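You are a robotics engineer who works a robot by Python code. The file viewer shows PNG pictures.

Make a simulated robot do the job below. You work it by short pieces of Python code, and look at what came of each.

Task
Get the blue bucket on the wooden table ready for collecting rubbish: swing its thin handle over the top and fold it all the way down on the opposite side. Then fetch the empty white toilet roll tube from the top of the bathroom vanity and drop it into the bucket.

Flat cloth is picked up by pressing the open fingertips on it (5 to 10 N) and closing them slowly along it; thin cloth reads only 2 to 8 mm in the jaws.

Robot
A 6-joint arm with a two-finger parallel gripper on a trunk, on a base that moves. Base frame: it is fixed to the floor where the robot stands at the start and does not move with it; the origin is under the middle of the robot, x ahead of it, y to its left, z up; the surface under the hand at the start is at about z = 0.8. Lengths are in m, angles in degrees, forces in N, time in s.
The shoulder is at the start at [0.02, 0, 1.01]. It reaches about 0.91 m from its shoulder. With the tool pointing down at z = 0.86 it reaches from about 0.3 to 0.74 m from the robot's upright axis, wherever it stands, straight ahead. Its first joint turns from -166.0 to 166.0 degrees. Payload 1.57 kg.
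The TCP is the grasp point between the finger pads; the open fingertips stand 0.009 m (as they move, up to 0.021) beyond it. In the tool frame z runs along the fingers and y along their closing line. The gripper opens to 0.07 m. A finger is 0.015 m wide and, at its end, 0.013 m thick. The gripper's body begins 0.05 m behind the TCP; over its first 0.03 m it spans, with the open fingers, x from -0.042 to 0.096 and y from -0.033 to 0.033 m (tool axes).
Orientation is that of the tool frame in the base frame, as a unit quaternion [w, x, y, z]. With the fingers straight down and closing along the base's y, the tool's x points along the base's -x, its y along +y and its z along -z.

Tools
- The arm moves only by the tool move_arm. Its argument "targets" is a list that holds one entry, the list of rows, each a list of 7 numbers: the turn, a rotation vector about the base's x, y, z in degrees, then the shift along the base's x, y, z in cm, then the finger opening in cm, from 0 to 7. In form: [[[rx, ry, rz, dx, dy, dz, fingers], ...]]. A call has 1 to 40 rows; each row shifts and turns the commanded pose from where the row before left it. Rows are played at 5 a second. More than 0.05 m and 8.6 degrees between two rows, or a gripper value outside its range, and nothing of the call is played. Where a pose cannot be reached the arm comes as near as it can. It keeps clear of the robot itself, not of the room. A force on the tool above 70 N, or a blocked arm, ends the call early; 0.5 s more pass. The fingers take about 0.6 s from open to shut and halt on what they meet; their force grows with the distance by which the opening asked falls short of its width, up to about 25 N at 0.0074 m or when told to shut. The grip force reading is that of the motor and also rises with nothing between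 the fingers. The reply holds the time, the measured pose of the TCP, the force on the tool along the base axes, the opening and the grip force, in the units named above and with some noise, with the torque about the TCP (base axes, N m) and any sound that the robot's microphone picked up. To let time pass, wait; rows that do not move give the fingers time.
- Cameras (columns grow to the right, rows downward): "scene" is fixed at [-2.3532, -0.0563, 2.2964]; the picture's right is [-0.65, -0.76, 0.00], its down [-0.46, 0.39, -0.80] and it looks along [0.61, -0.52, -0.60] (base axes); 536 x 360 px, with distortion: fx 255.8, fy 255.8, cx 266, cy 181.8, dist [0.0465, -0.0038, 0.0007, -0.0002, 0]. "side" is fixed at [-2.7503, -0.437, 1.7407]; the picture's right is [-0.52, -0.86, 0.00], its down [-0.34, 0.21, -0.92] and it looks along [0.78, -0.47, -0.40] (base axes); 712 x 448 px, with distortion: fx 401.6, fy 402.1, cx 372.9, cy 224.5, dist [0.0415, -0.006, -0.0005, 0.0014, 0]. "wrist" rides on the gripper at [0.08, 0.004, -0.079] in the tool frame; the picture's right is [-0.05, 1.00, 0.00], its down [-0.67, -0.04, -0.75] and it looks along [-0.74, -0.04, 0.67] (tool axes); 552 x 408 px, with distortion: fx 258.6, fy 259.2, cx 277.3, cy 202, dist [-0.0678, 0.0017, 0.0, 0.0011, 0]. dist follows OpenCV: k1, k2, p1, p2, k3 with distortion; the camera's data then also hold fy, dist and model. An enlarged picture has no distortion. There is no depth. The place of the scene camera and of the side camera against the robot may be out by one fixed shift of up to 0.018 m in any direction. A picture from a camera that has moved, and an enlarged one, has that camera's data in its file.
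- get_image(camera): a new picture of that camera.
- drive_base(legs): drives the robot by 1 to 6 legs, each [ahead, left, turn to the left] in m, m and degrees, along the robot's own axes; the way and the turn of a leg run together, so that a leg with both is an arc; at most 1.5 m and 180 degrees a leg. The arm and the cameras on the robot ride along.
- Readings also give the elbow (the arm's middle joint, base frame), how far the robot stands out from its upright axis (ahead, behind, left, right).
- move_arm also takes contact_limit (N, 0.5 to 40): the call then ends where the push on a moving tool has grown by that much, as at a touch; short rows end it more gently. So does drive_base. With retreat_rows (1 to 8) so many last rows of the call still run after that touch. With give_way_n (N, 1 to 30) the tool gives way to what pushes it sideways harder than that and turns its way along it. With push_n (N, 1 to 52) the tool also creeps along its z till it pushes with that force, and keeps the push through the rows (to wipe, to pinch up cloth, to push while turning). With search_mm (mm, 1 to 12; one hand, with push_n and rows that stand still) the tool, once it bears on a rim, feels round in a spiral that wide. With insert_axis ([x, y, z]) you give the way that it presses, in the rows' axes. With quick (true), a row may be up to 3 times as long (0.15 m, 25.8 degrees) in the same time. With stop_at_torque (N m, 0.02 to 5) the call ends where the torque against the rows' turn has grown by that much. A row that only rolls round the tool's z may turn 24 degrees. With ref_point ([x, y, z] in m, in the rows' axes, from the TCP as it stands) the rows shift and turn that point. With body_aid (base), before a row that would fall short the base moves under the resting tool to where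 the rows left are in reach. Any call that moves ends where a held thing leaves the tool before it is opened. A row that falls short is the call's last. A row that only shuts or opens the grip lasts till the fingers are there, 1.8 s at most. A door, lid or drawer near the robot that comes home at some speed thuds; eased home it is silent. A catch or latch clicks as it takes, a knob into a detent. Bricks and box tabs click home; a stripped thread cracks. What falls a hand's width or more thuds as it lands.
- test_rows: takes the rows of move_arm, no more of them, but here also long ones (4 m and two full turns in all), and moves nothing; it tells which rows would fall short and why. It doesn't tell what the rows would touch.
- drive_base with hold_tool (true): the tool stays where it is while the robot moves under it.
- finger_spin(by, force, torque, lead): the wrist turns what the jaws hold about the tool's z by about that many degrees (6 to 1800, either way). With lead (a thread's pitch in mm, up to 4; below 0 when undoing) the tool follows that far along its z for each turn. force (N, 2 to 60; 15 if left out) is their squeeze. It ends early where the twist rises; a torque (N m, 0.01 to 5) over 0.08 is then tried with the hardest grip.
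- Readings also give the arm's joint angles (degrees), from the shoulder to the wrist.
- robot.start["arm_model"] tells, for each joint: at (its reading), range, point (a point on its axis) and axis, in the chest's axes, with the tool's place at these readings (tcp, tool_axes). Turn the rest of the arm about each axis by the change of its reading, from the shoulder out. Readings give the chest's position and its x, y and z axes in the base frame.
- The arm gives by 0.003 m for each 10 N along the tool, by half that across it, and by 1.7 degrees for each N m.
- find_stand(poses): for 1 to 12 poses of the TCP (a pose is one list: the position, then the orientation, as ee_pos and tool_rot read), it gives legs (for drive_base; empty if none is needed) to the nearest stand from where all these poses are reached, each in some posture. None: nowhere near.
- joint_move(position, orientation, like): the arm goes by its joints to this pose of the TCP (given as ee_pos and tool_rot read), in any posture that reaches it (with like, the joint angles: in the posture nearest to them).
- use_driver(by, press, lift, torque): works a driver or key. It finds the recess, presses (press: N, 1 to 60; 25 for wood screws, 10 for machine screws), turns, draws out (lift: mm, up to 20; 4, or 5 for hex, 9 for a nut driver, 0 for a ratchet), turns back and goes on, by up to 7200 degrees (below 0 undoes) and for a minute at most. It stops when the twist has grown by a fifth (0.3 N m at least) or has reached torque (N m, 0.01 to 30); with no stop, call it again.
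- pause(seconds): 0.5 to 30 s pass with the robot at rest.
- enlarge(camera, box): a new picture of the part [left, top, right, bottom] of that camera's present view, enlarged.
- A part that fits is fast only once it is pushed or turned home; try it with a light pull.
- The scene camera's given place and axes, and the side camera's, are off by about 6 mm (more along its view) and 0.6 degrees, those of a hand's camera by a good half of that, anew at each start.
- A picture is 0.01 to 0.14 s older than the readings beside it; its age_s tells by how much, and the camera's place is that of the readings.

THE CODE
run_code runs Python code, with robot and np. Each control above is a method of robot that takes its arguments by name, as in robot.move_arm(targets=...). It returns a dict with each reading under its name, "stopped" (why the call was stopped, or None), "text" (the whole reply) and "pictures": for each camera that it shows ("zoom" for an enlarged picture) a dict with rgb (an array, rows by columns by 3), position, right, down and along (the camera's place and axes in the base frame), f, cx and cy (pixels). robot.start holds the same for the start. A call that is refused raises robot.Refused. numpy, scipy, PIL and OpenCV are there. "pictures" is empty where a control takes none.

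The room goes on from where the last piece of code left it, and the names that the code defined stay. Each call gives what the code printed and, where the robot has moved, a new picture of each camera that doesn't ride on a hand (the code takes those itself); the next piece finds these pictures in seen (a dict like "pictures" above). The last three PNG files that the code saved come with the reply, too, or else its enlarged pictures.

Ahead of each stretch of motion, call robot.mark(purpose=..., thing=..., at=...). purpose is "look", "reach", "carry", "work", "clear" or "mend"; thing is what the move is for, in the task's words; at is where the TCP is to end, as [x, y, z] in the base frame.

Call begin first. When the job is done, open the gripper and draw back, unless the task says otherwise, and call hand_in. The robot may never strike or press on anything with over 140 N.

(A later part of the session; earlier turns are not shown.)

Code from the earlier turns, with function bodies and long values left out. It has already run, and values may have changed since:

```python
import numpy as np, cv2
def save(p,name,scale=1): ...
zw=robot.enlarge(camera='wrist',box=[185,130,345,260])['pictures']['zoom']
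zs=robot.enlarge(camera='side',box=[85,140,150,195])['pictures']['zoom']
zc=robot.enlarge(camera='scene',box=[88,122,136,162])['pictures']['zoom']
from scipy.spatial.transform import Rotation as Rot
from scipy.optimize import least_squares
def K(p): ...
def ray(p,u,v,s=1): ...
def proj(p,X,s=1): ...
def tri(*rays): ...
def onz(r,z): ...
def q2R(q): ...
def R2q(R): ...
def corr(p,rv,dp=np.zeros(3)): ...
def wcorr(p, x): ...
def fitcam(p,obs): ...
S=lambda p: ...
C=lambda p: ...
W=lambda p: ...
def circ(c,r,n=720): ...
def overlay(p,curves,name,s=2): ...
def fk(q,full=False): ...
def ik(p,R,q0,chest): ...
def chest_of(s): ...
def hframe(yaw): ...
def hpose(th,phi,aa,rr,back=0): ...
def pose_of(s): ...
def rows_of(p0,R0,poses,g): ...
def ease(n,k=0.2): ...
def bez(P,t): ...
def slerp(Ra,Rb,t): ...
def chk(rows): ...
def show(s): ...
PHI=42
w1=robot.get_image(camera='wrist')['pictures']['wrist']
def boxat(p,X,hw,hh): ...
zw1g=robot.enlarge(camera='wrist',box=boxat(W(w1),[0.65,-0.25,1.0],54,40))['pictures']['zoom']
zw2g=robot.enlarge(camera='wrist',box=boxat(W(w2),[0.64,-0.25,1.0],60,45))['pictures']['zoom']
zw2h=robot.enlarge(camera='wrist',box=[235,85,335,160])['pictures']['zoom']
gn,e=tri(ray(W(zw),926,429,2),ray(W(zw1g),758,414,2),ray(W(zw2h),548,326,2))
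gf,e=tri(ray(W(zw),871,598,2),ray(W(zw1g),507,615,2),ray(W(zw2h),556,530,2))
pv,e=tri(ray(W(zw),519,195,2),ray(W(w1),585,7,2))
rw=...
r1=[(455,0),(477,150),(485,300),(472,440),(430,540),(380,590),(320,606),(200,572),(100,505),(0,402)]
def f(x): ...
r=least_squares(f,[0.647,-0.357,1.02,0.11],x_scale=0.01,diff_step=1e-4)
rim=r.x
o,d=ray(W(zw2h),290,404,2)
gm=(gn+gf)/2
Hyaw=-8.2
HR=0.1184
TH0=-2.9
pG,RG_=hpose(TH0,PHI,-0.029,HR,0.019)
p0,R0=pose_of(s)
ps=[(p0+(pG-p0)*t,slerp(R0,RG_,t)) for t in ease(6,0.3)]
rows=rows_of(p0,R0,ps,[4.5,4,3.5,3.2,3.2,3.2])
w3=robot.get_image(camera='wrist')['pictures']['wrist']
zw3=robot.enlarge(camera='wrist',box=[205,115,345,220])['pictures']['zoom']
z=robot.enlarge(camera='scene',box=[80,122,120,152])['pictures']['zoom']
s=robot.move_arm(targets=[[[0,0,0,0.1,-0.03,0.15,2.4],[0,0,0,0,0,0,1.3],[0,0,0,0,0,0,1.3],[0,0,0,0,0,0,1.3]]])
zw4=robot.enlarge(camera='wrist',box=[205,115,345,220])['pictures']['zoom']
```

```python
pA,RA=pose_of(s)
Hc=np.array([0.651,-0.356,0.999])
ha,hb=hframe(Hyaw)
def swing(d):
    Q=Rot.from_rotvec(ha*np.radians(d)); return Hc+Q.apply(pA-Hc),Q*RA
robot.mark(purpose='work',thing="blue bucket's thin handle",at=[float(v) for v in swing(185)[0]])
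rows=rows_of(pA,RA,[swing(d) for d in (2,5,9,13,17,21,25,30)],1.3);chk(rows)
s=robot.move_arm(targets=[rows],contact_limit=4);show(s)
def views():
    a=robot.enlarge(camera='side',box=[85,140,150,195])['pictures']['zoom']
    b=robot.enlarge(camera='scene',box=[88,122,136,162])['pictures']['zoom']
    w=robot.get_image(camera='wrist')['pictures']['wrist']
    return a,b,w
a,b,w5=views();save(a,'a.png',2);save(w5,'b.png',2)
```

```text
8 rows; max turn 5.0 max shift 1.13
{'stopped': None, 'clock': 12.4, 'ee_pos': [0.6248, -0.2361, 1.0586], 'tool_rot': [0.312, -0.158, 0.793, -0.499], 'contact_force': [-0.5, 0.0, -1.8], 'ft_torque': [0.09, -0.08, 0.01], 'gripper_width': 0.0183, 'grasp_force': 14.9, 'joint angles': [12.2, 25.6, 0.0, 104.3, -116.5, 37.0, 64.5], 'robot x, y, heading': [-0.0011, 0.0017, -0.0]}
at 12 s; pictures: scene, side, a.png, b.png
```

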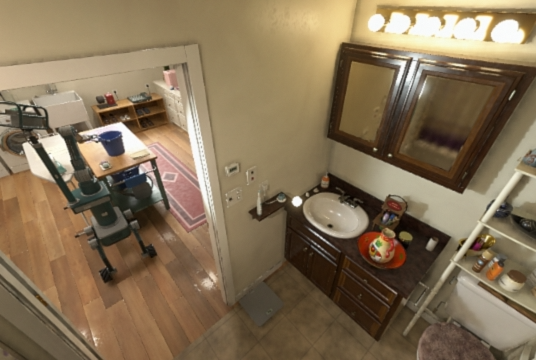

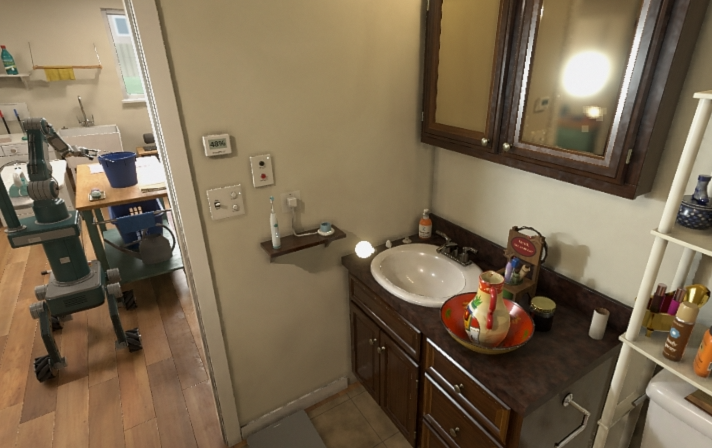

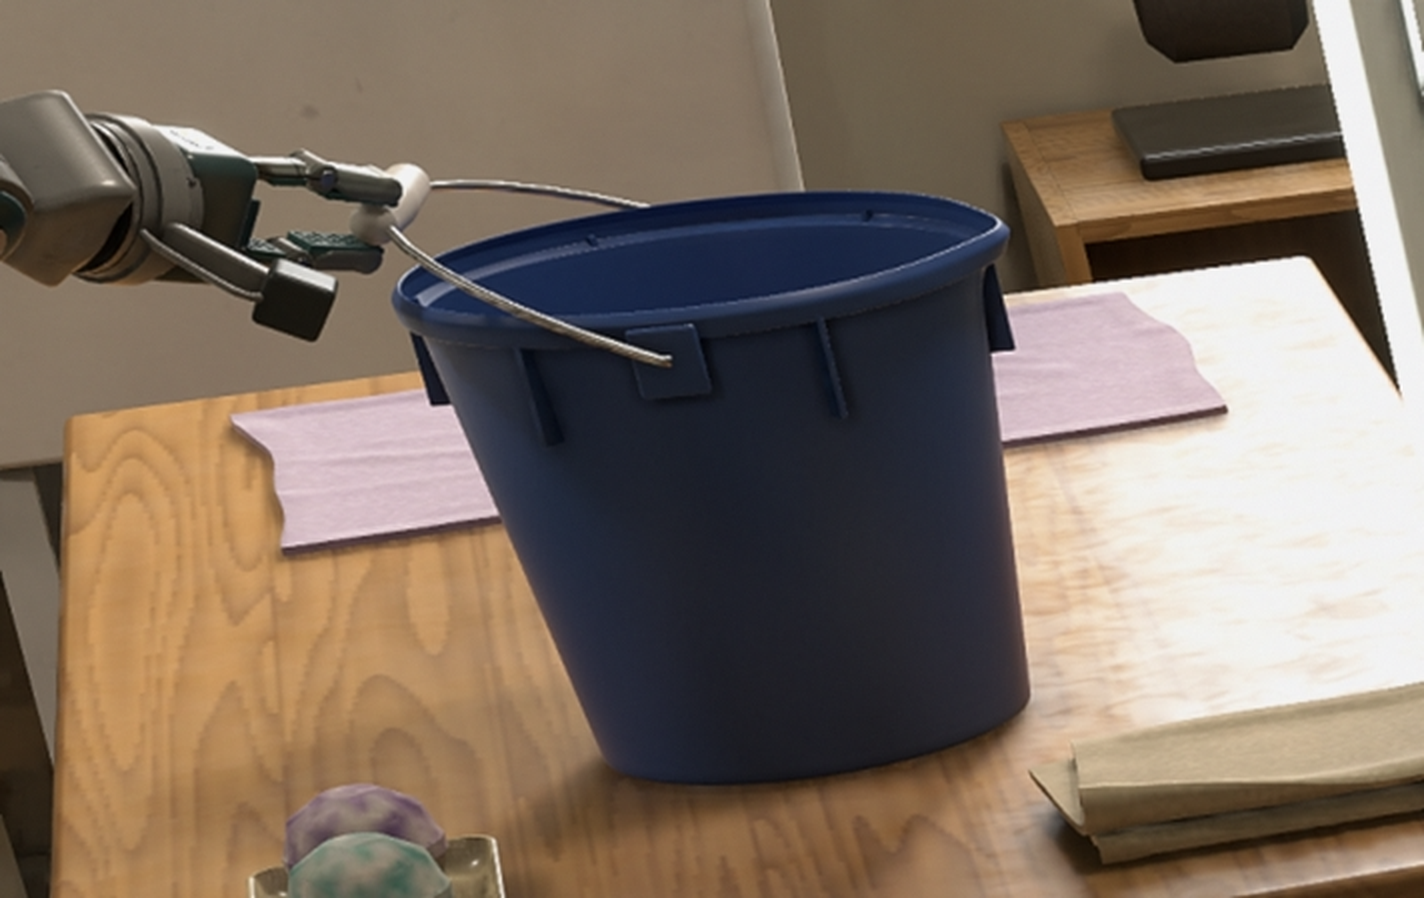

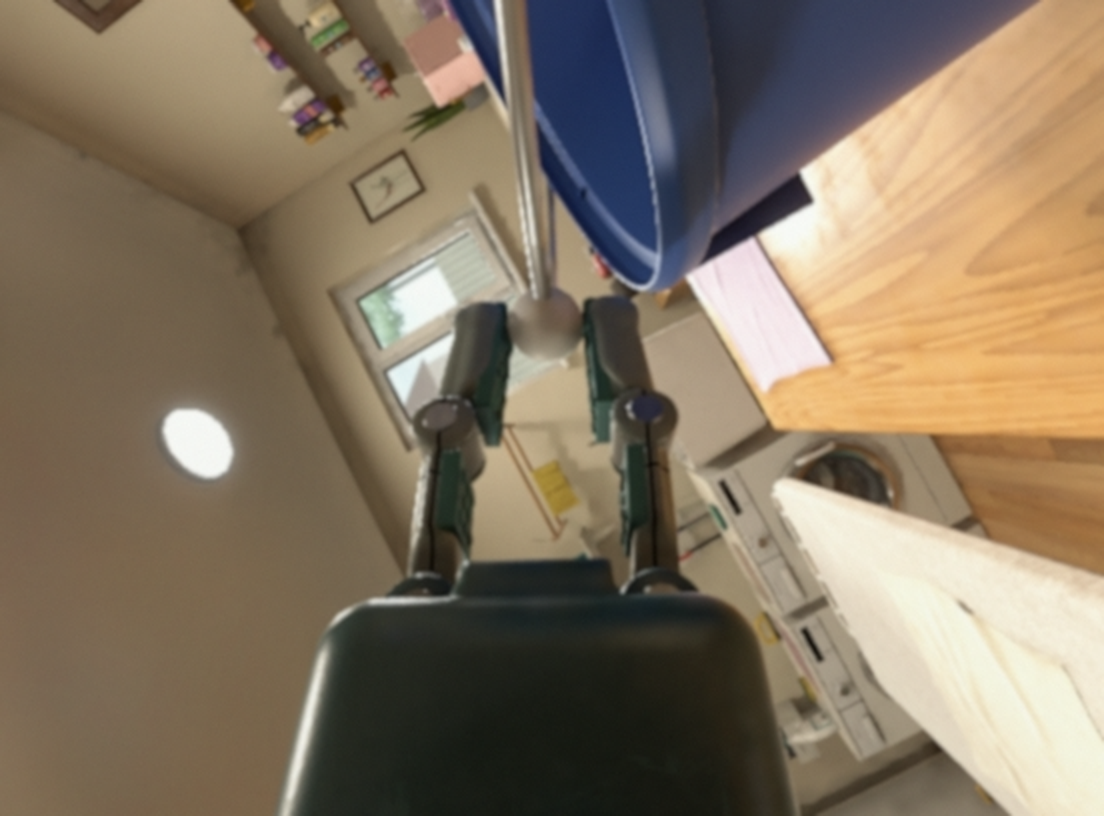

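```python
ds=[34,38,42,45,48,51,53.5,56,58.5,61,63.5,66,69,72,76,80,85,90,95,100]
rows=rows_of(*swing(30),[swing(d) for d in ds],1.3);chk(rows)
s=robot.move_arm(targets=[rows],contact_limit=7);show(s);print(swing(100)[0])
a,b,w5=views();save(a,'a.png',2);save(w5,'b.png',2)
```

```text
20 rows; max turn 5.0 max shift 1.13
{'stopped': "stopped in row 19: the force on the tool changed by as much as was asked; the commanded pose now lies on the row's line, as far along as the tool got", 'clock': 18.5, 'ee_pos': [0.6098, -0.3386, 1.1309], 'tool_rot': [0.403, 0.043, 0.911, -0.07], 'contact_force': [0.6, -0.5, 1.3], 'ft_torque': [0.0, 0.01, 0.03], 'gripper_width': 0.0183, 'grasp_force': 14.0, 'joint angles': [34.4, 25.3, 0.0, 80.6, 32.0, 31.8, -50.0], 'robot x, y, heading': [-0.0011, 0.0017, -0.0]}
[ 0.6062 -0.3667  1.1278]
at 18 s; pictures: scene, side, a.png, b.png
```

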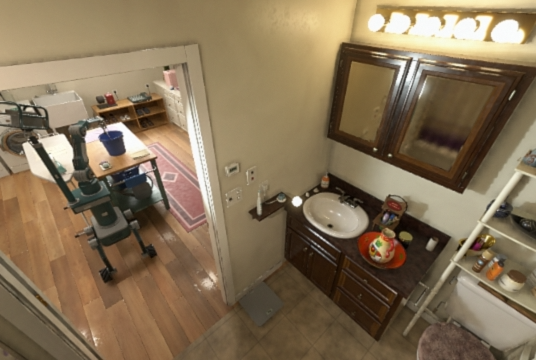

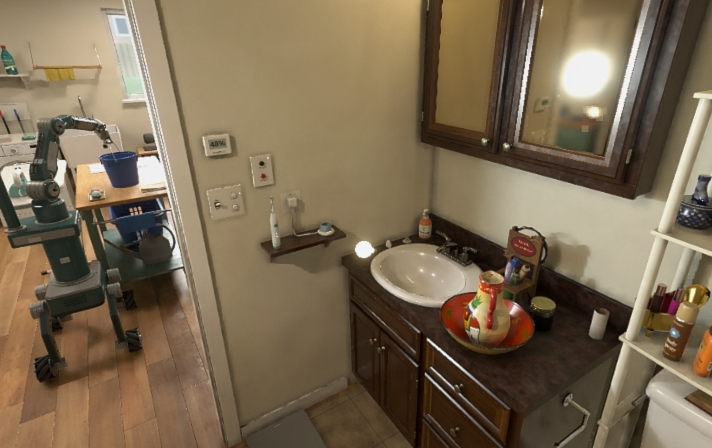

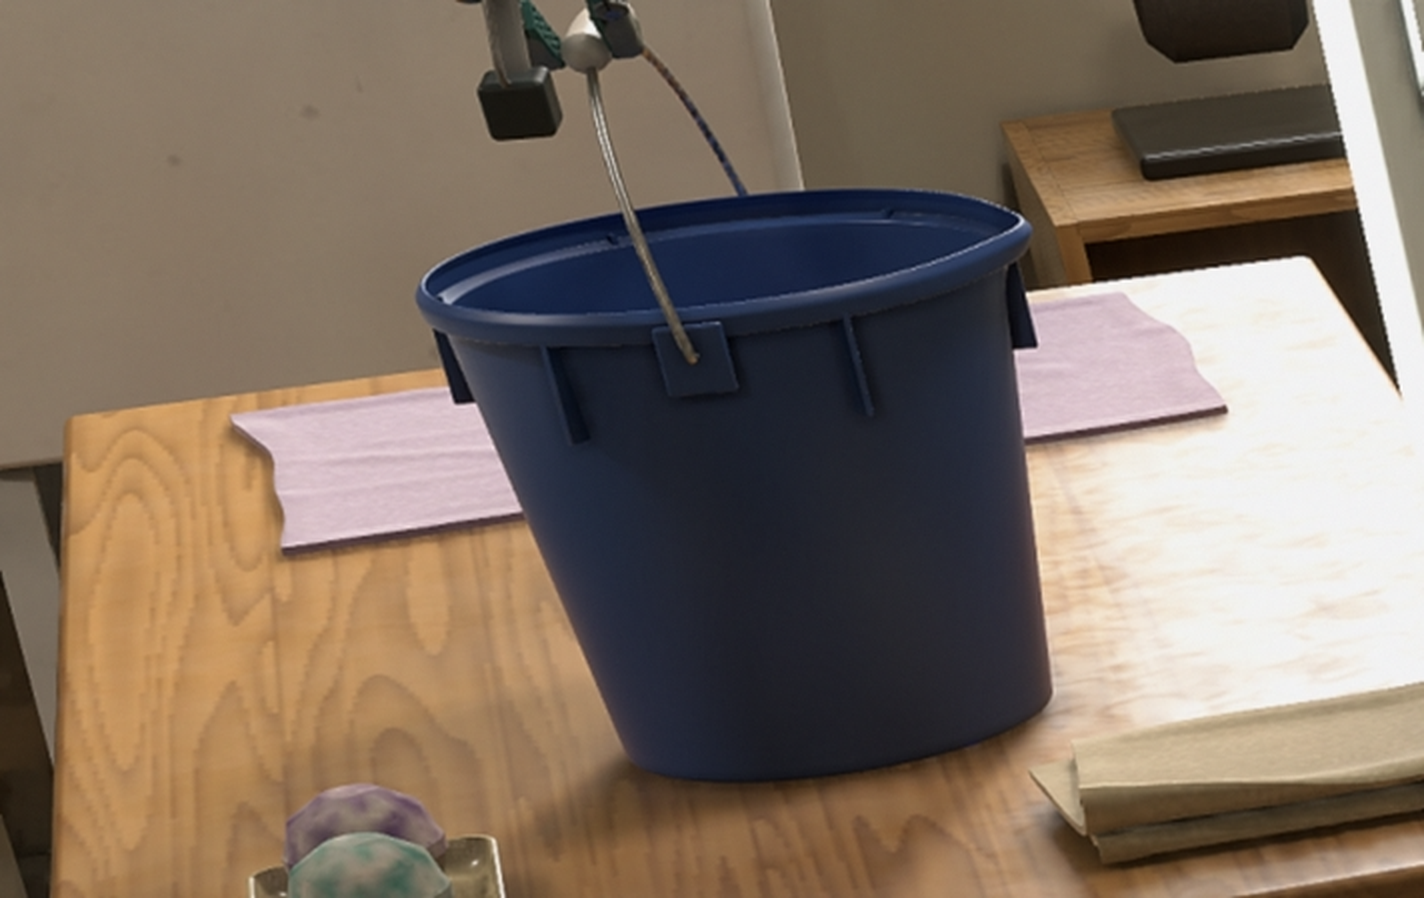

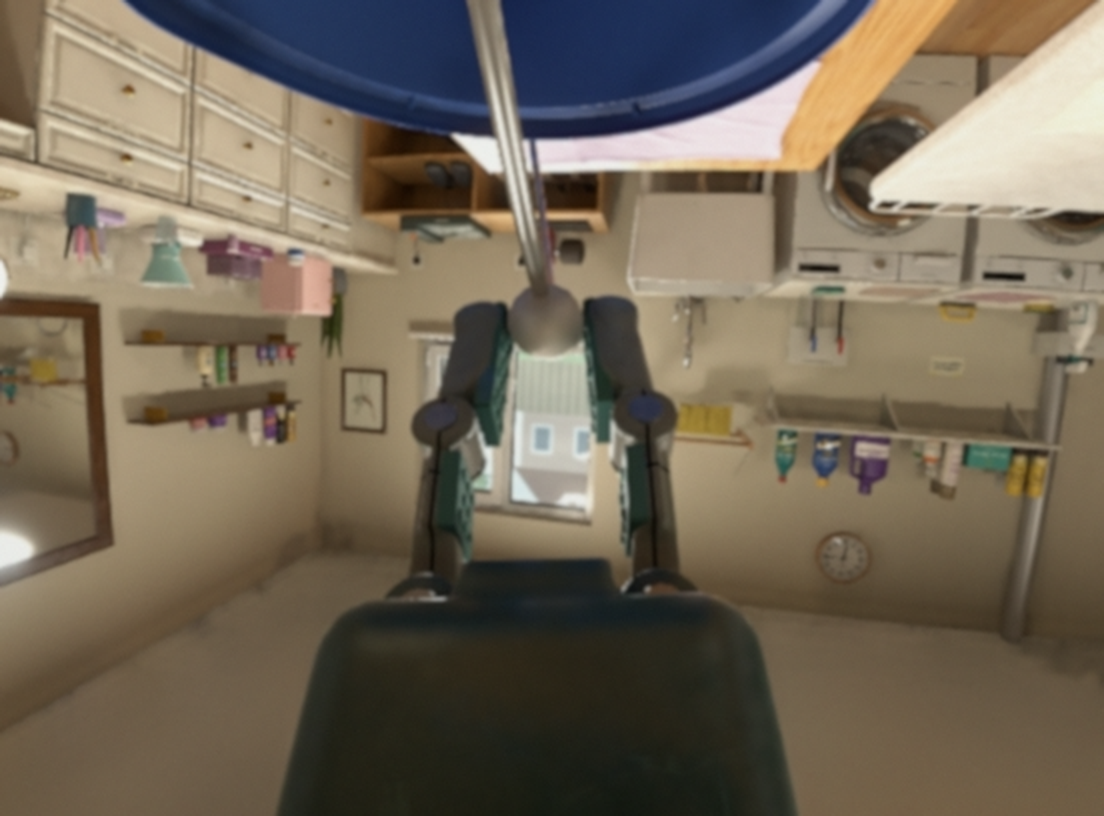

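```python
save(b,'a.png',2)
zw5=robot.enlarge(camera='wrist',box=[205,115,345,220])['pictures']['zoom'];save(zw5,'b.png',2)
zw5r=robot.enlarge(camera='wrist',box=[150,0,400,130])['pictures']['zoom'];save(zw5r,'c.png',2)
a5,b5=a,b
```

```text
at 18 s; pictures: a.png, b.png, c.png
```

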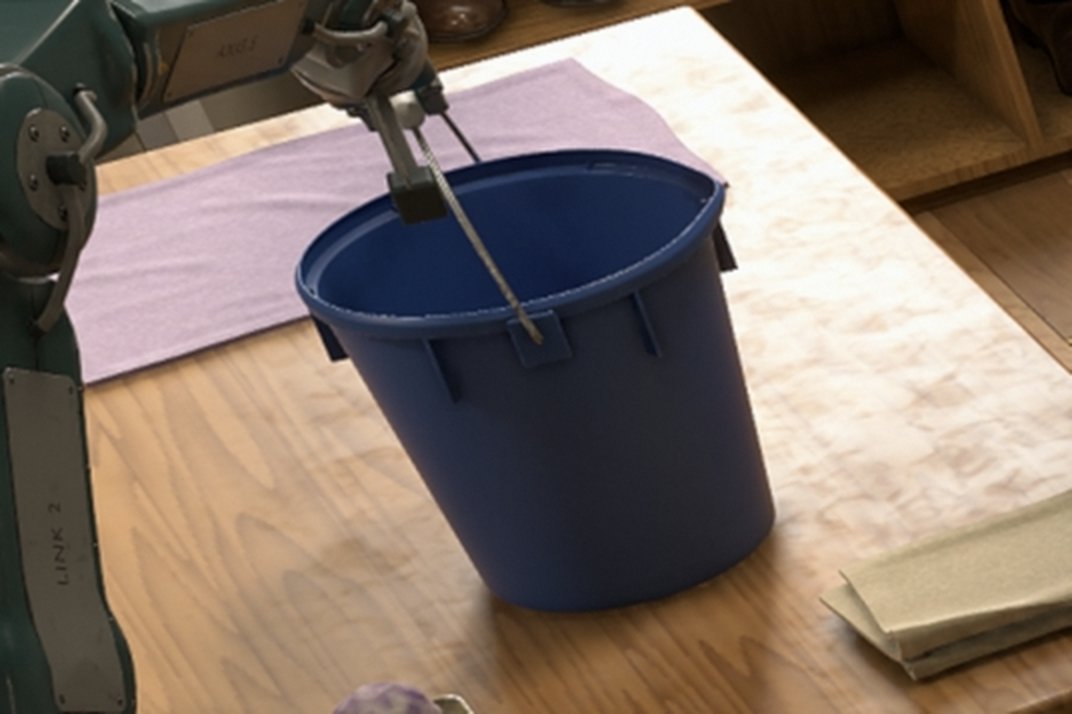

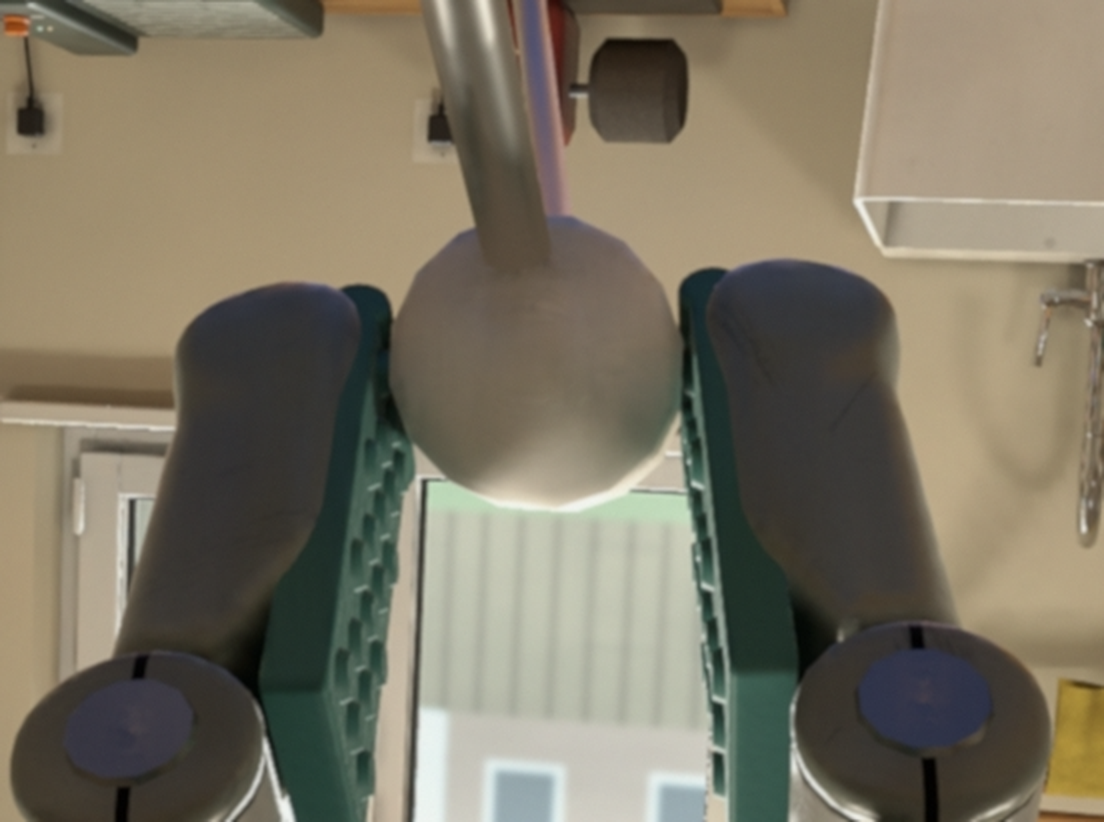

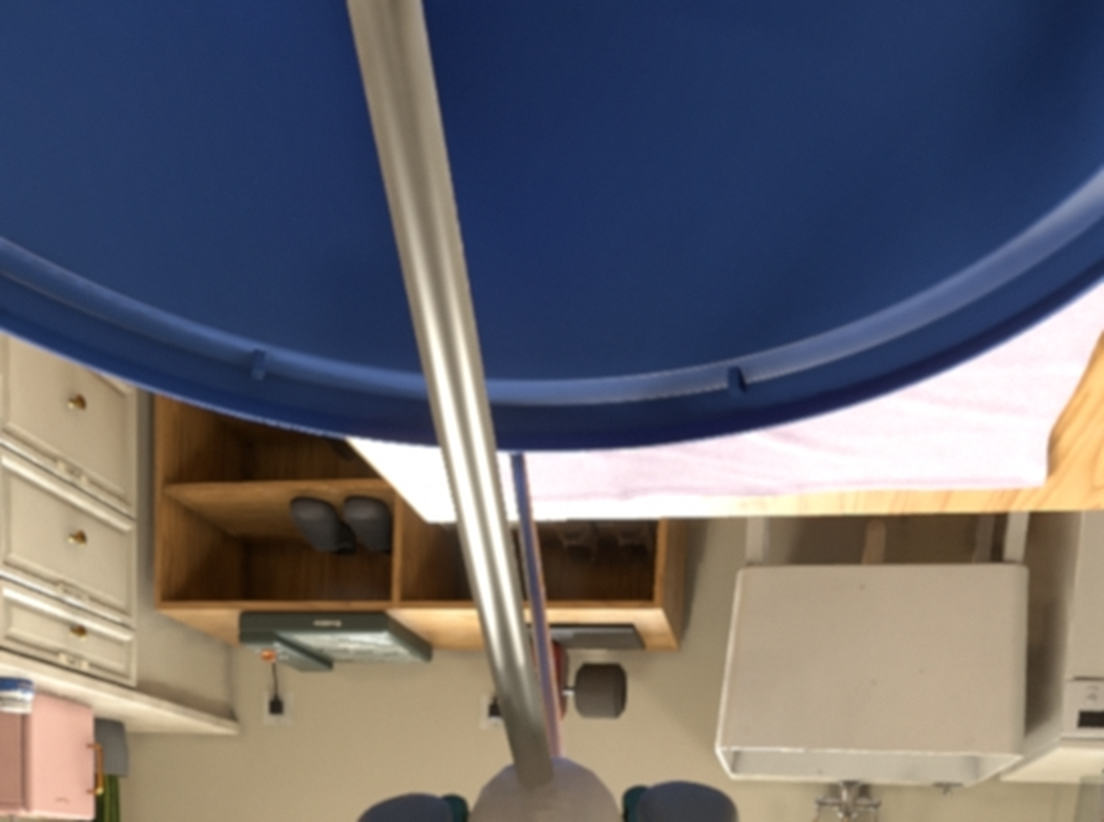

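```python
def onx(r,x):
    o,d=r; return o+d*(x-o[0])/d[0]
print(onx(ray(S(a5),694,358,2),0.533)-onx(ray(S(zs),663,360,2),0.533), onx(ray(C(b5),539,341,2),0.533)-onx(ray(C(zc),518,346,2),0.533))
n1=tri(ray(W(zw5r),736,381,2),ray(S(a5),611,239,2));n2=tri(ray(W(zw5r),259,365,2),ray(S(a5),888,214,2));print(n1,n2)
m1=onz(ray(W(zw5r),736,381,2),1.0073);m2=onz(ray(W(zw5r),259,365,2),1.0073);print(m1,m2,(m1+m2)/2,np.degrees(np.arctan2(*(m1-m2)[[1,0]]))-90)
o1=onz(ray(W(zw),652,712,2),1.0073);o2=onz(ray(W(zw),328,697,2),1.0073);print(o1,o2,(o1+o2)/2,np.degrees(np.arctan2(*(o1-o2)[[1,0]]))-90)
pB,RB=pose_of(s)
print(np.degrees((RB*RA.inv()).as_rotvec()), swing(88)[0])
o,d=ray(W(zw5),536,360,2); g=o+d*0.0093*2*zw5['f']/146/(d@zw5['along']);print('grip near now',g, (g-Hc)@ha,(g-Hc)@hb)
o,d=ray(W(zw4),539,378,2); g=o+d*0.0093*2*zw4['f']/146/(d@zw4['along']);print('grip near then',g, (g-Hc)@ha,(g-Hc)@hb)
```

```text
[ 0.     -0.0113 -0.0007] [ 0.     -0.0113 -0.0006]
(array([ 0.7423, -0.3278,  1.0127]), [0.0008, 0.0008]) (array([ 0.7394, -0.4363,  1.0093]), [0.0018, 0.0018])
[ 0.7539 -0.3275  1.0073] [ 0.7401 -0.436   1.0073] [ 0.747  -0.3817  1.0073] -7.278737332979091
[ 0.7506 -0.3169  1.0073] [ 0.7361 -0.4256  1.0073] [ 0.7433 -0.3712  1.0073] -7.631463316206222
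[ 86.9171 -12.3726  -0.0604] [ 0.61   -0.3399  1.1285]
grip near now [ 0.6222 -0.3412  1.1164] -0.03064315652624902 0.010506944881270203
grip near then [ 0.6384 -0.2355  0.9937] -0.029692552287532665 0.11750927580313023
at 18 s; pictures: none, as the robot has not moved
```

```python
pA,RA=pB,RB
Hc=np.array([0.653,-0.3675,1.000]);Hyaw=-7.8
ha,hb=hframe(Hyaw)
ds=80*ease(18,0.12)
rows=rows_of(pA,RA,[swing(d) for d in ds],1.3);chk(rows)
print(robot.test_rows(targets=[rows_of(pA,RA,[swing(d) for d in np.linspace(5,115,23)],1.3)])['text'])
robot.mark(purpose='work',thing="blue bucket's thin handle",at=[float(v) for v in swing(103)[0]])
s=robot.move_arm(targets=[rows],contact_limit=10);show(s);print(swing(80)[0])
a,b,w6=views();save(a,'a.png',2);save(w6,'b.png',2)
```

```text
18 rows; max turn 4.9 max shift 1.13
every row is in reach
{'stopped': None, 'clock': 26.6, 'ee_pos': [0.59, -0.4855, 1.0452], 'tool_rot': [0.362, 0.294, 0.709, 0.53], 'contact_force': [0.0, -0.4, 1.2], 'ft_torque': [0.1, -0.05, 0.01], 'gripper_width': 0.0183, 'grasp_force': 14.5, 'joint angles': [54.9, 72.0, 0.0, 24.8, 80.3, 86.9, -18.2], 'robot x, y, heading': [-0.0011, 0.0017, -0.0]}
[ 0.5898 -0.485   1.0452]
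at 27 s; pictures: scene, side, a.png, b.png
```

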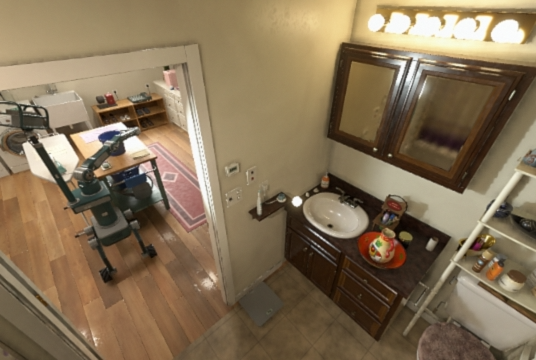

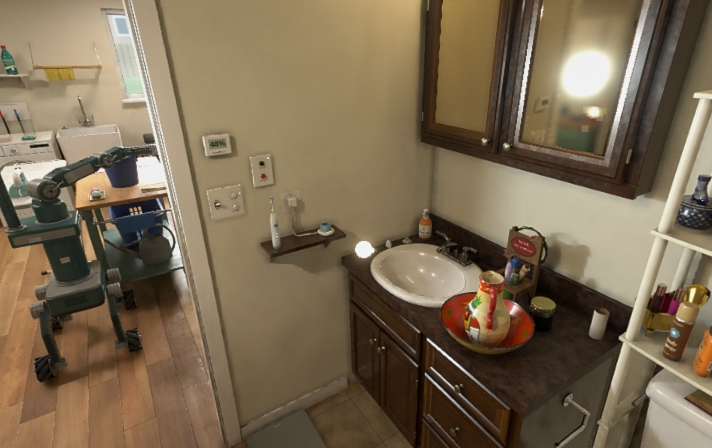

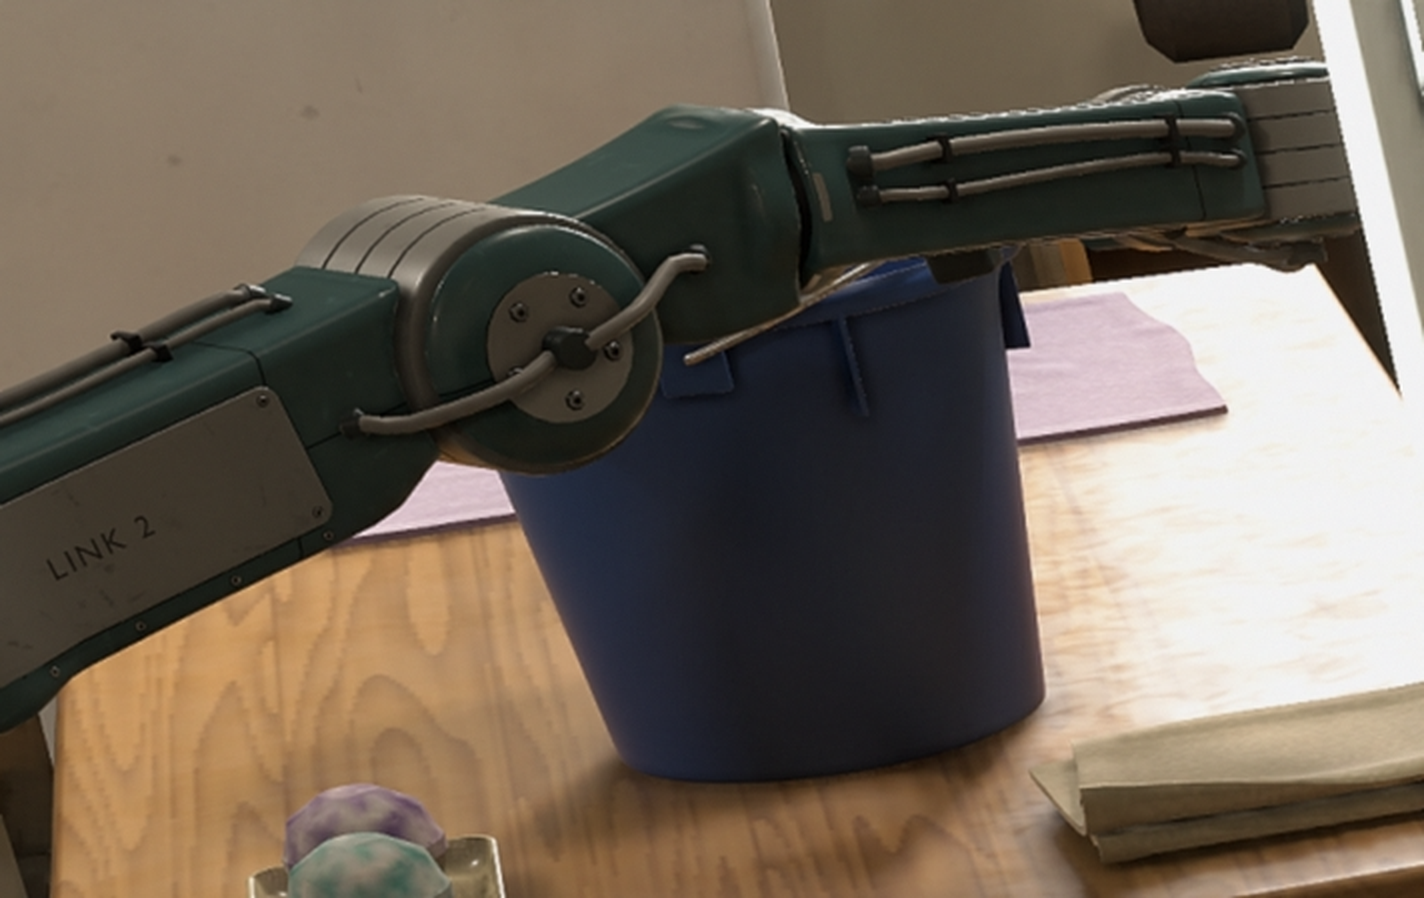

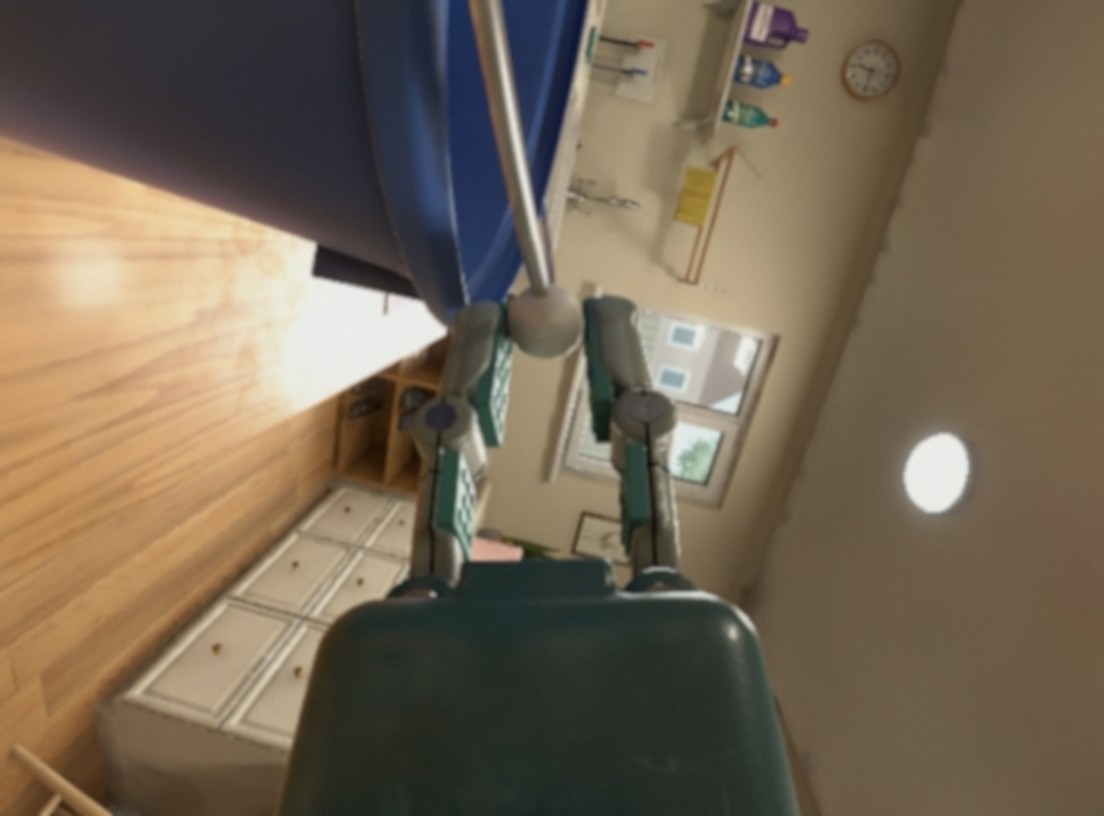

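```python
pA,RA=swing(80)
Hc=np.array([0.653,-0.365,1.000])
rows=rows_of(pA,RA,[swing(d) for d in np.arange(2,23,2)],1.3);chk(rows)
s=robot.move_arm(targets=[rows],contact_limit=3.5);show(s);print(swing(22)[0])
a,b,w7=views();save(a,'a.png',2);save(w7,'b.png',2);save(b,'c.png',2)
```

```text
11 rows; max turn 2.0 max shift 0.47
{'stopped': None, 'clock': 29.2, 'ee_pos': [0.5892, -0.4926, 0.9956], 'tool_rot': [0.317, 0.347, 0.585, 0.661], 'contact_force': [0.7, 1.3, 0.8], 'ft_torque': [0.15, -0.03, 0.02], 'gripper_width': 0.0183, 'grasp_force': 14.4, 'joint angles': [55.6, 85.4, 0.0, 13.5, 94.5, 90.0, -4.1], 'robot x, y, heading': [-0.0011, 0.0017, -0.0]}
[ 0.5887 -0.4925  0.9941]
at 29 s; pictures: scene, side, a.png, b.png, c.png
```

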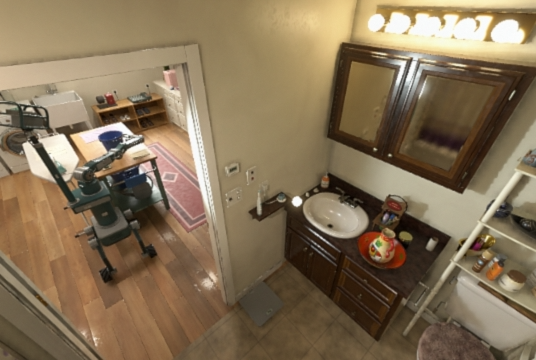

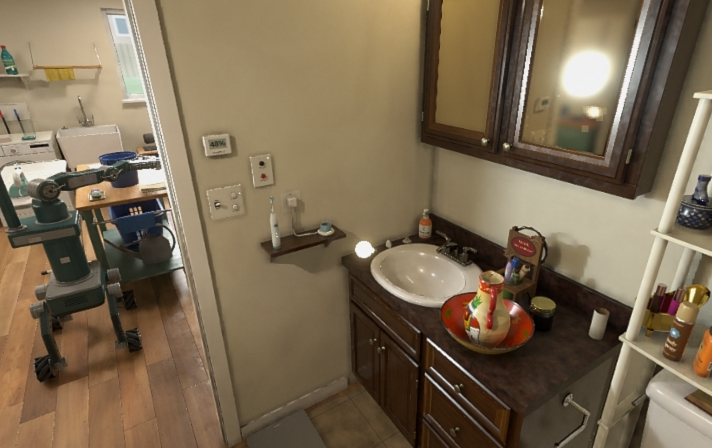

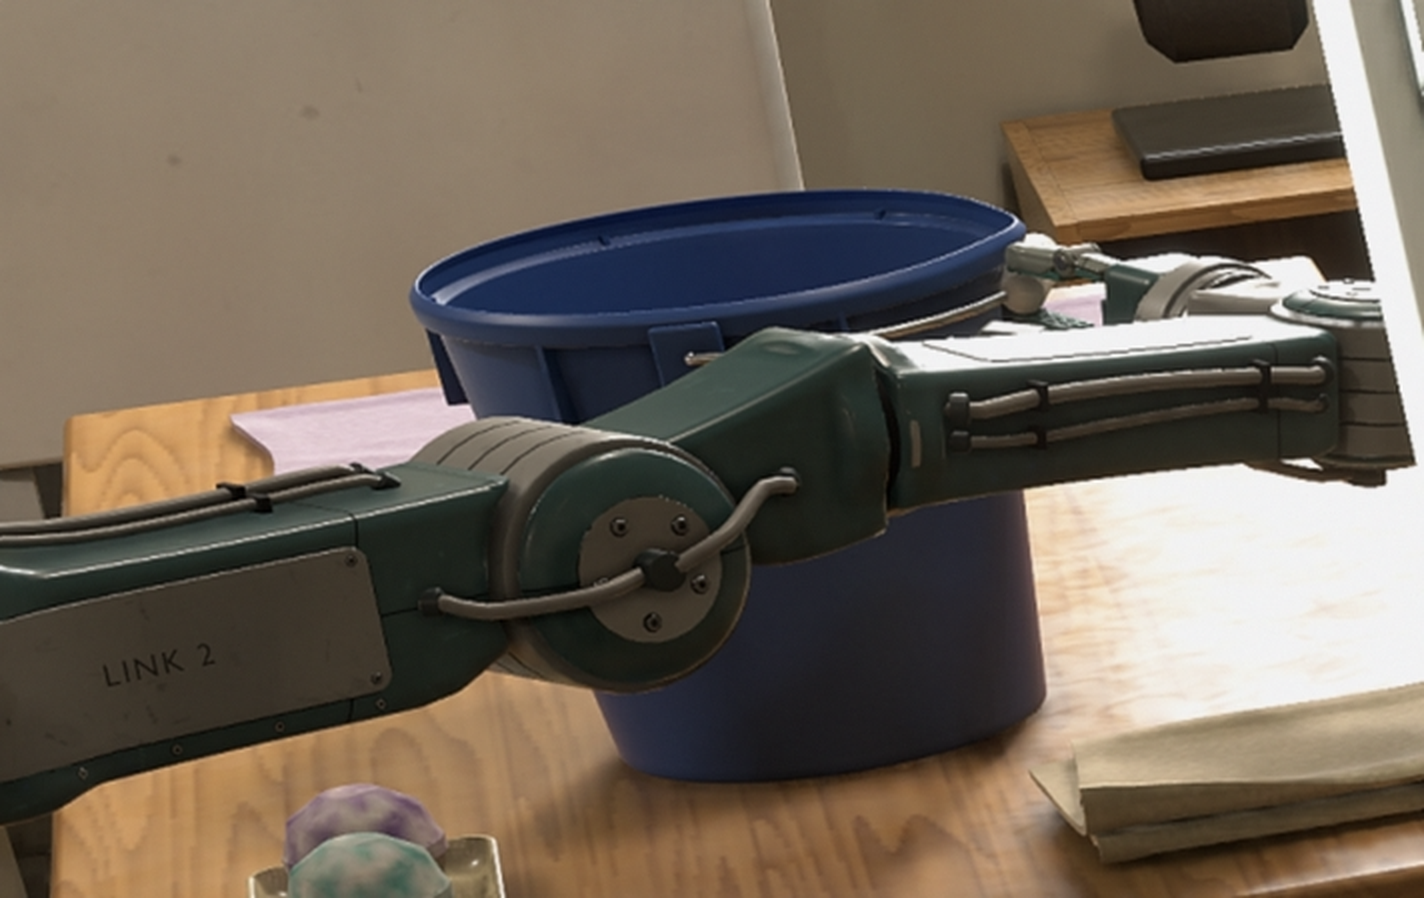

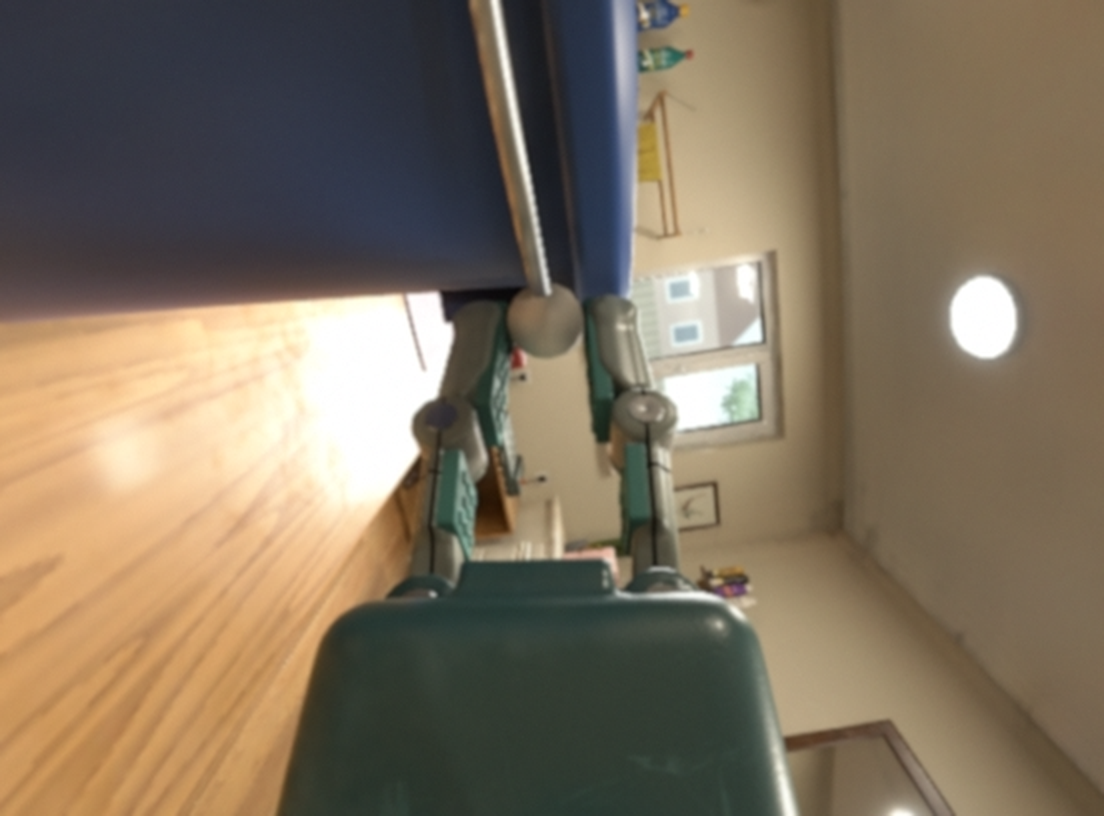

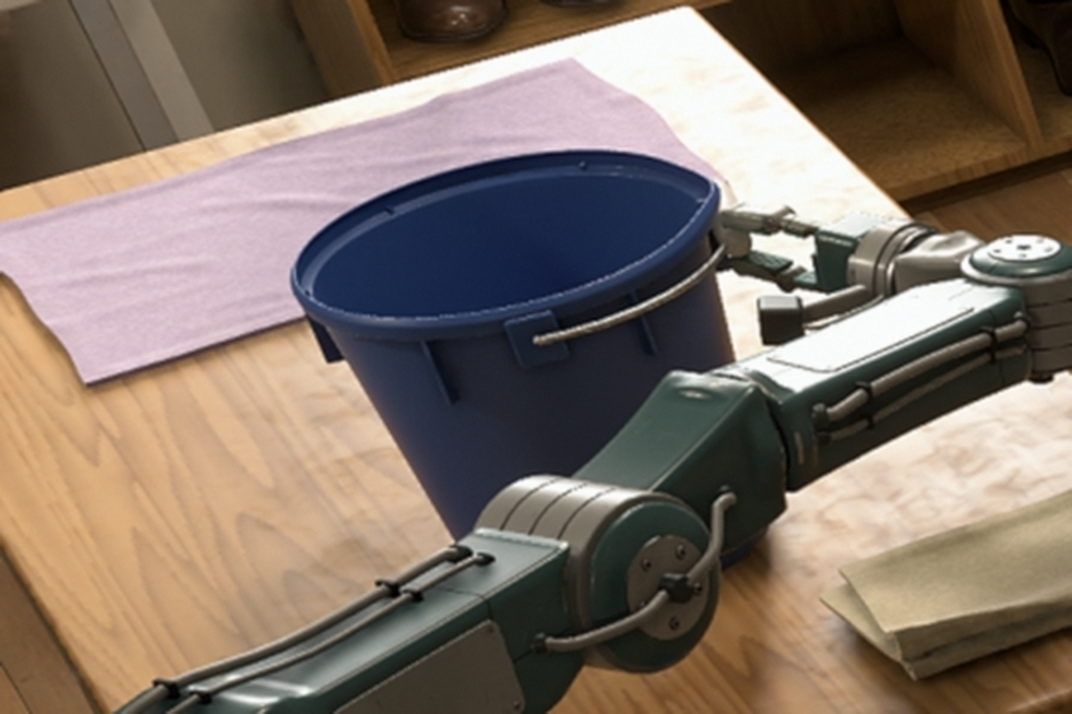

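```python
pA,RA=swing(22)
ps=[(swing(d)[0],swing(d*0.6)[1]) for d in np.arange(0.8,5.7,0.8)]
rows=rows_of(pA,RA,ps,1.3);chk(rows)
s=robot.move_arm(targets=[rows],contact_limit=2.0);print(s['text'])
a,b,w8=views();save(a,'a.png',2);save(w8,'b.png',2);save(b,'c.png',2)
```

```text
7 rows; max turn 0.5 max shift 0.19
clock: 30.4
ee_pos: [0.5888, -0.4936, 0.9919]
tool_rot: [0.316, 0.348, 0.577, 0.668]
contact_force: [0.2, 0.6, 0.5]
ft_torque: [0.04, 0.03, 0.03]
gripper_width: 0.0183
grasp_force: 14.5
joint angles: [55.6, 86.3, 0.0, 12.6, 95.2, 90.0, -3.4]
elbow: [0.2268, -0.3015, 0.9937]
joints allow a turn about the tool's z of: [40.0, -10.0]
robot x, y, heading: [-0.0011, 0.0017, -0.0]
stands out: [0.61, 0.326, 0.294, 0.658]
chest position: [0.0013, -0.0022, 1.0084]
chest axes: [[1.0, 0.0, -0.0012], [0.0, 1.0, 0.0016], [0.0012, -0.0016, 1.0]]
stopped in row 3: the force on the tool changed by as much as was asked; the commanded pose now lies on the row's line, as far along as the tool got
at 30 s; pictures: scene, side, a.png, b.png, c.png
```

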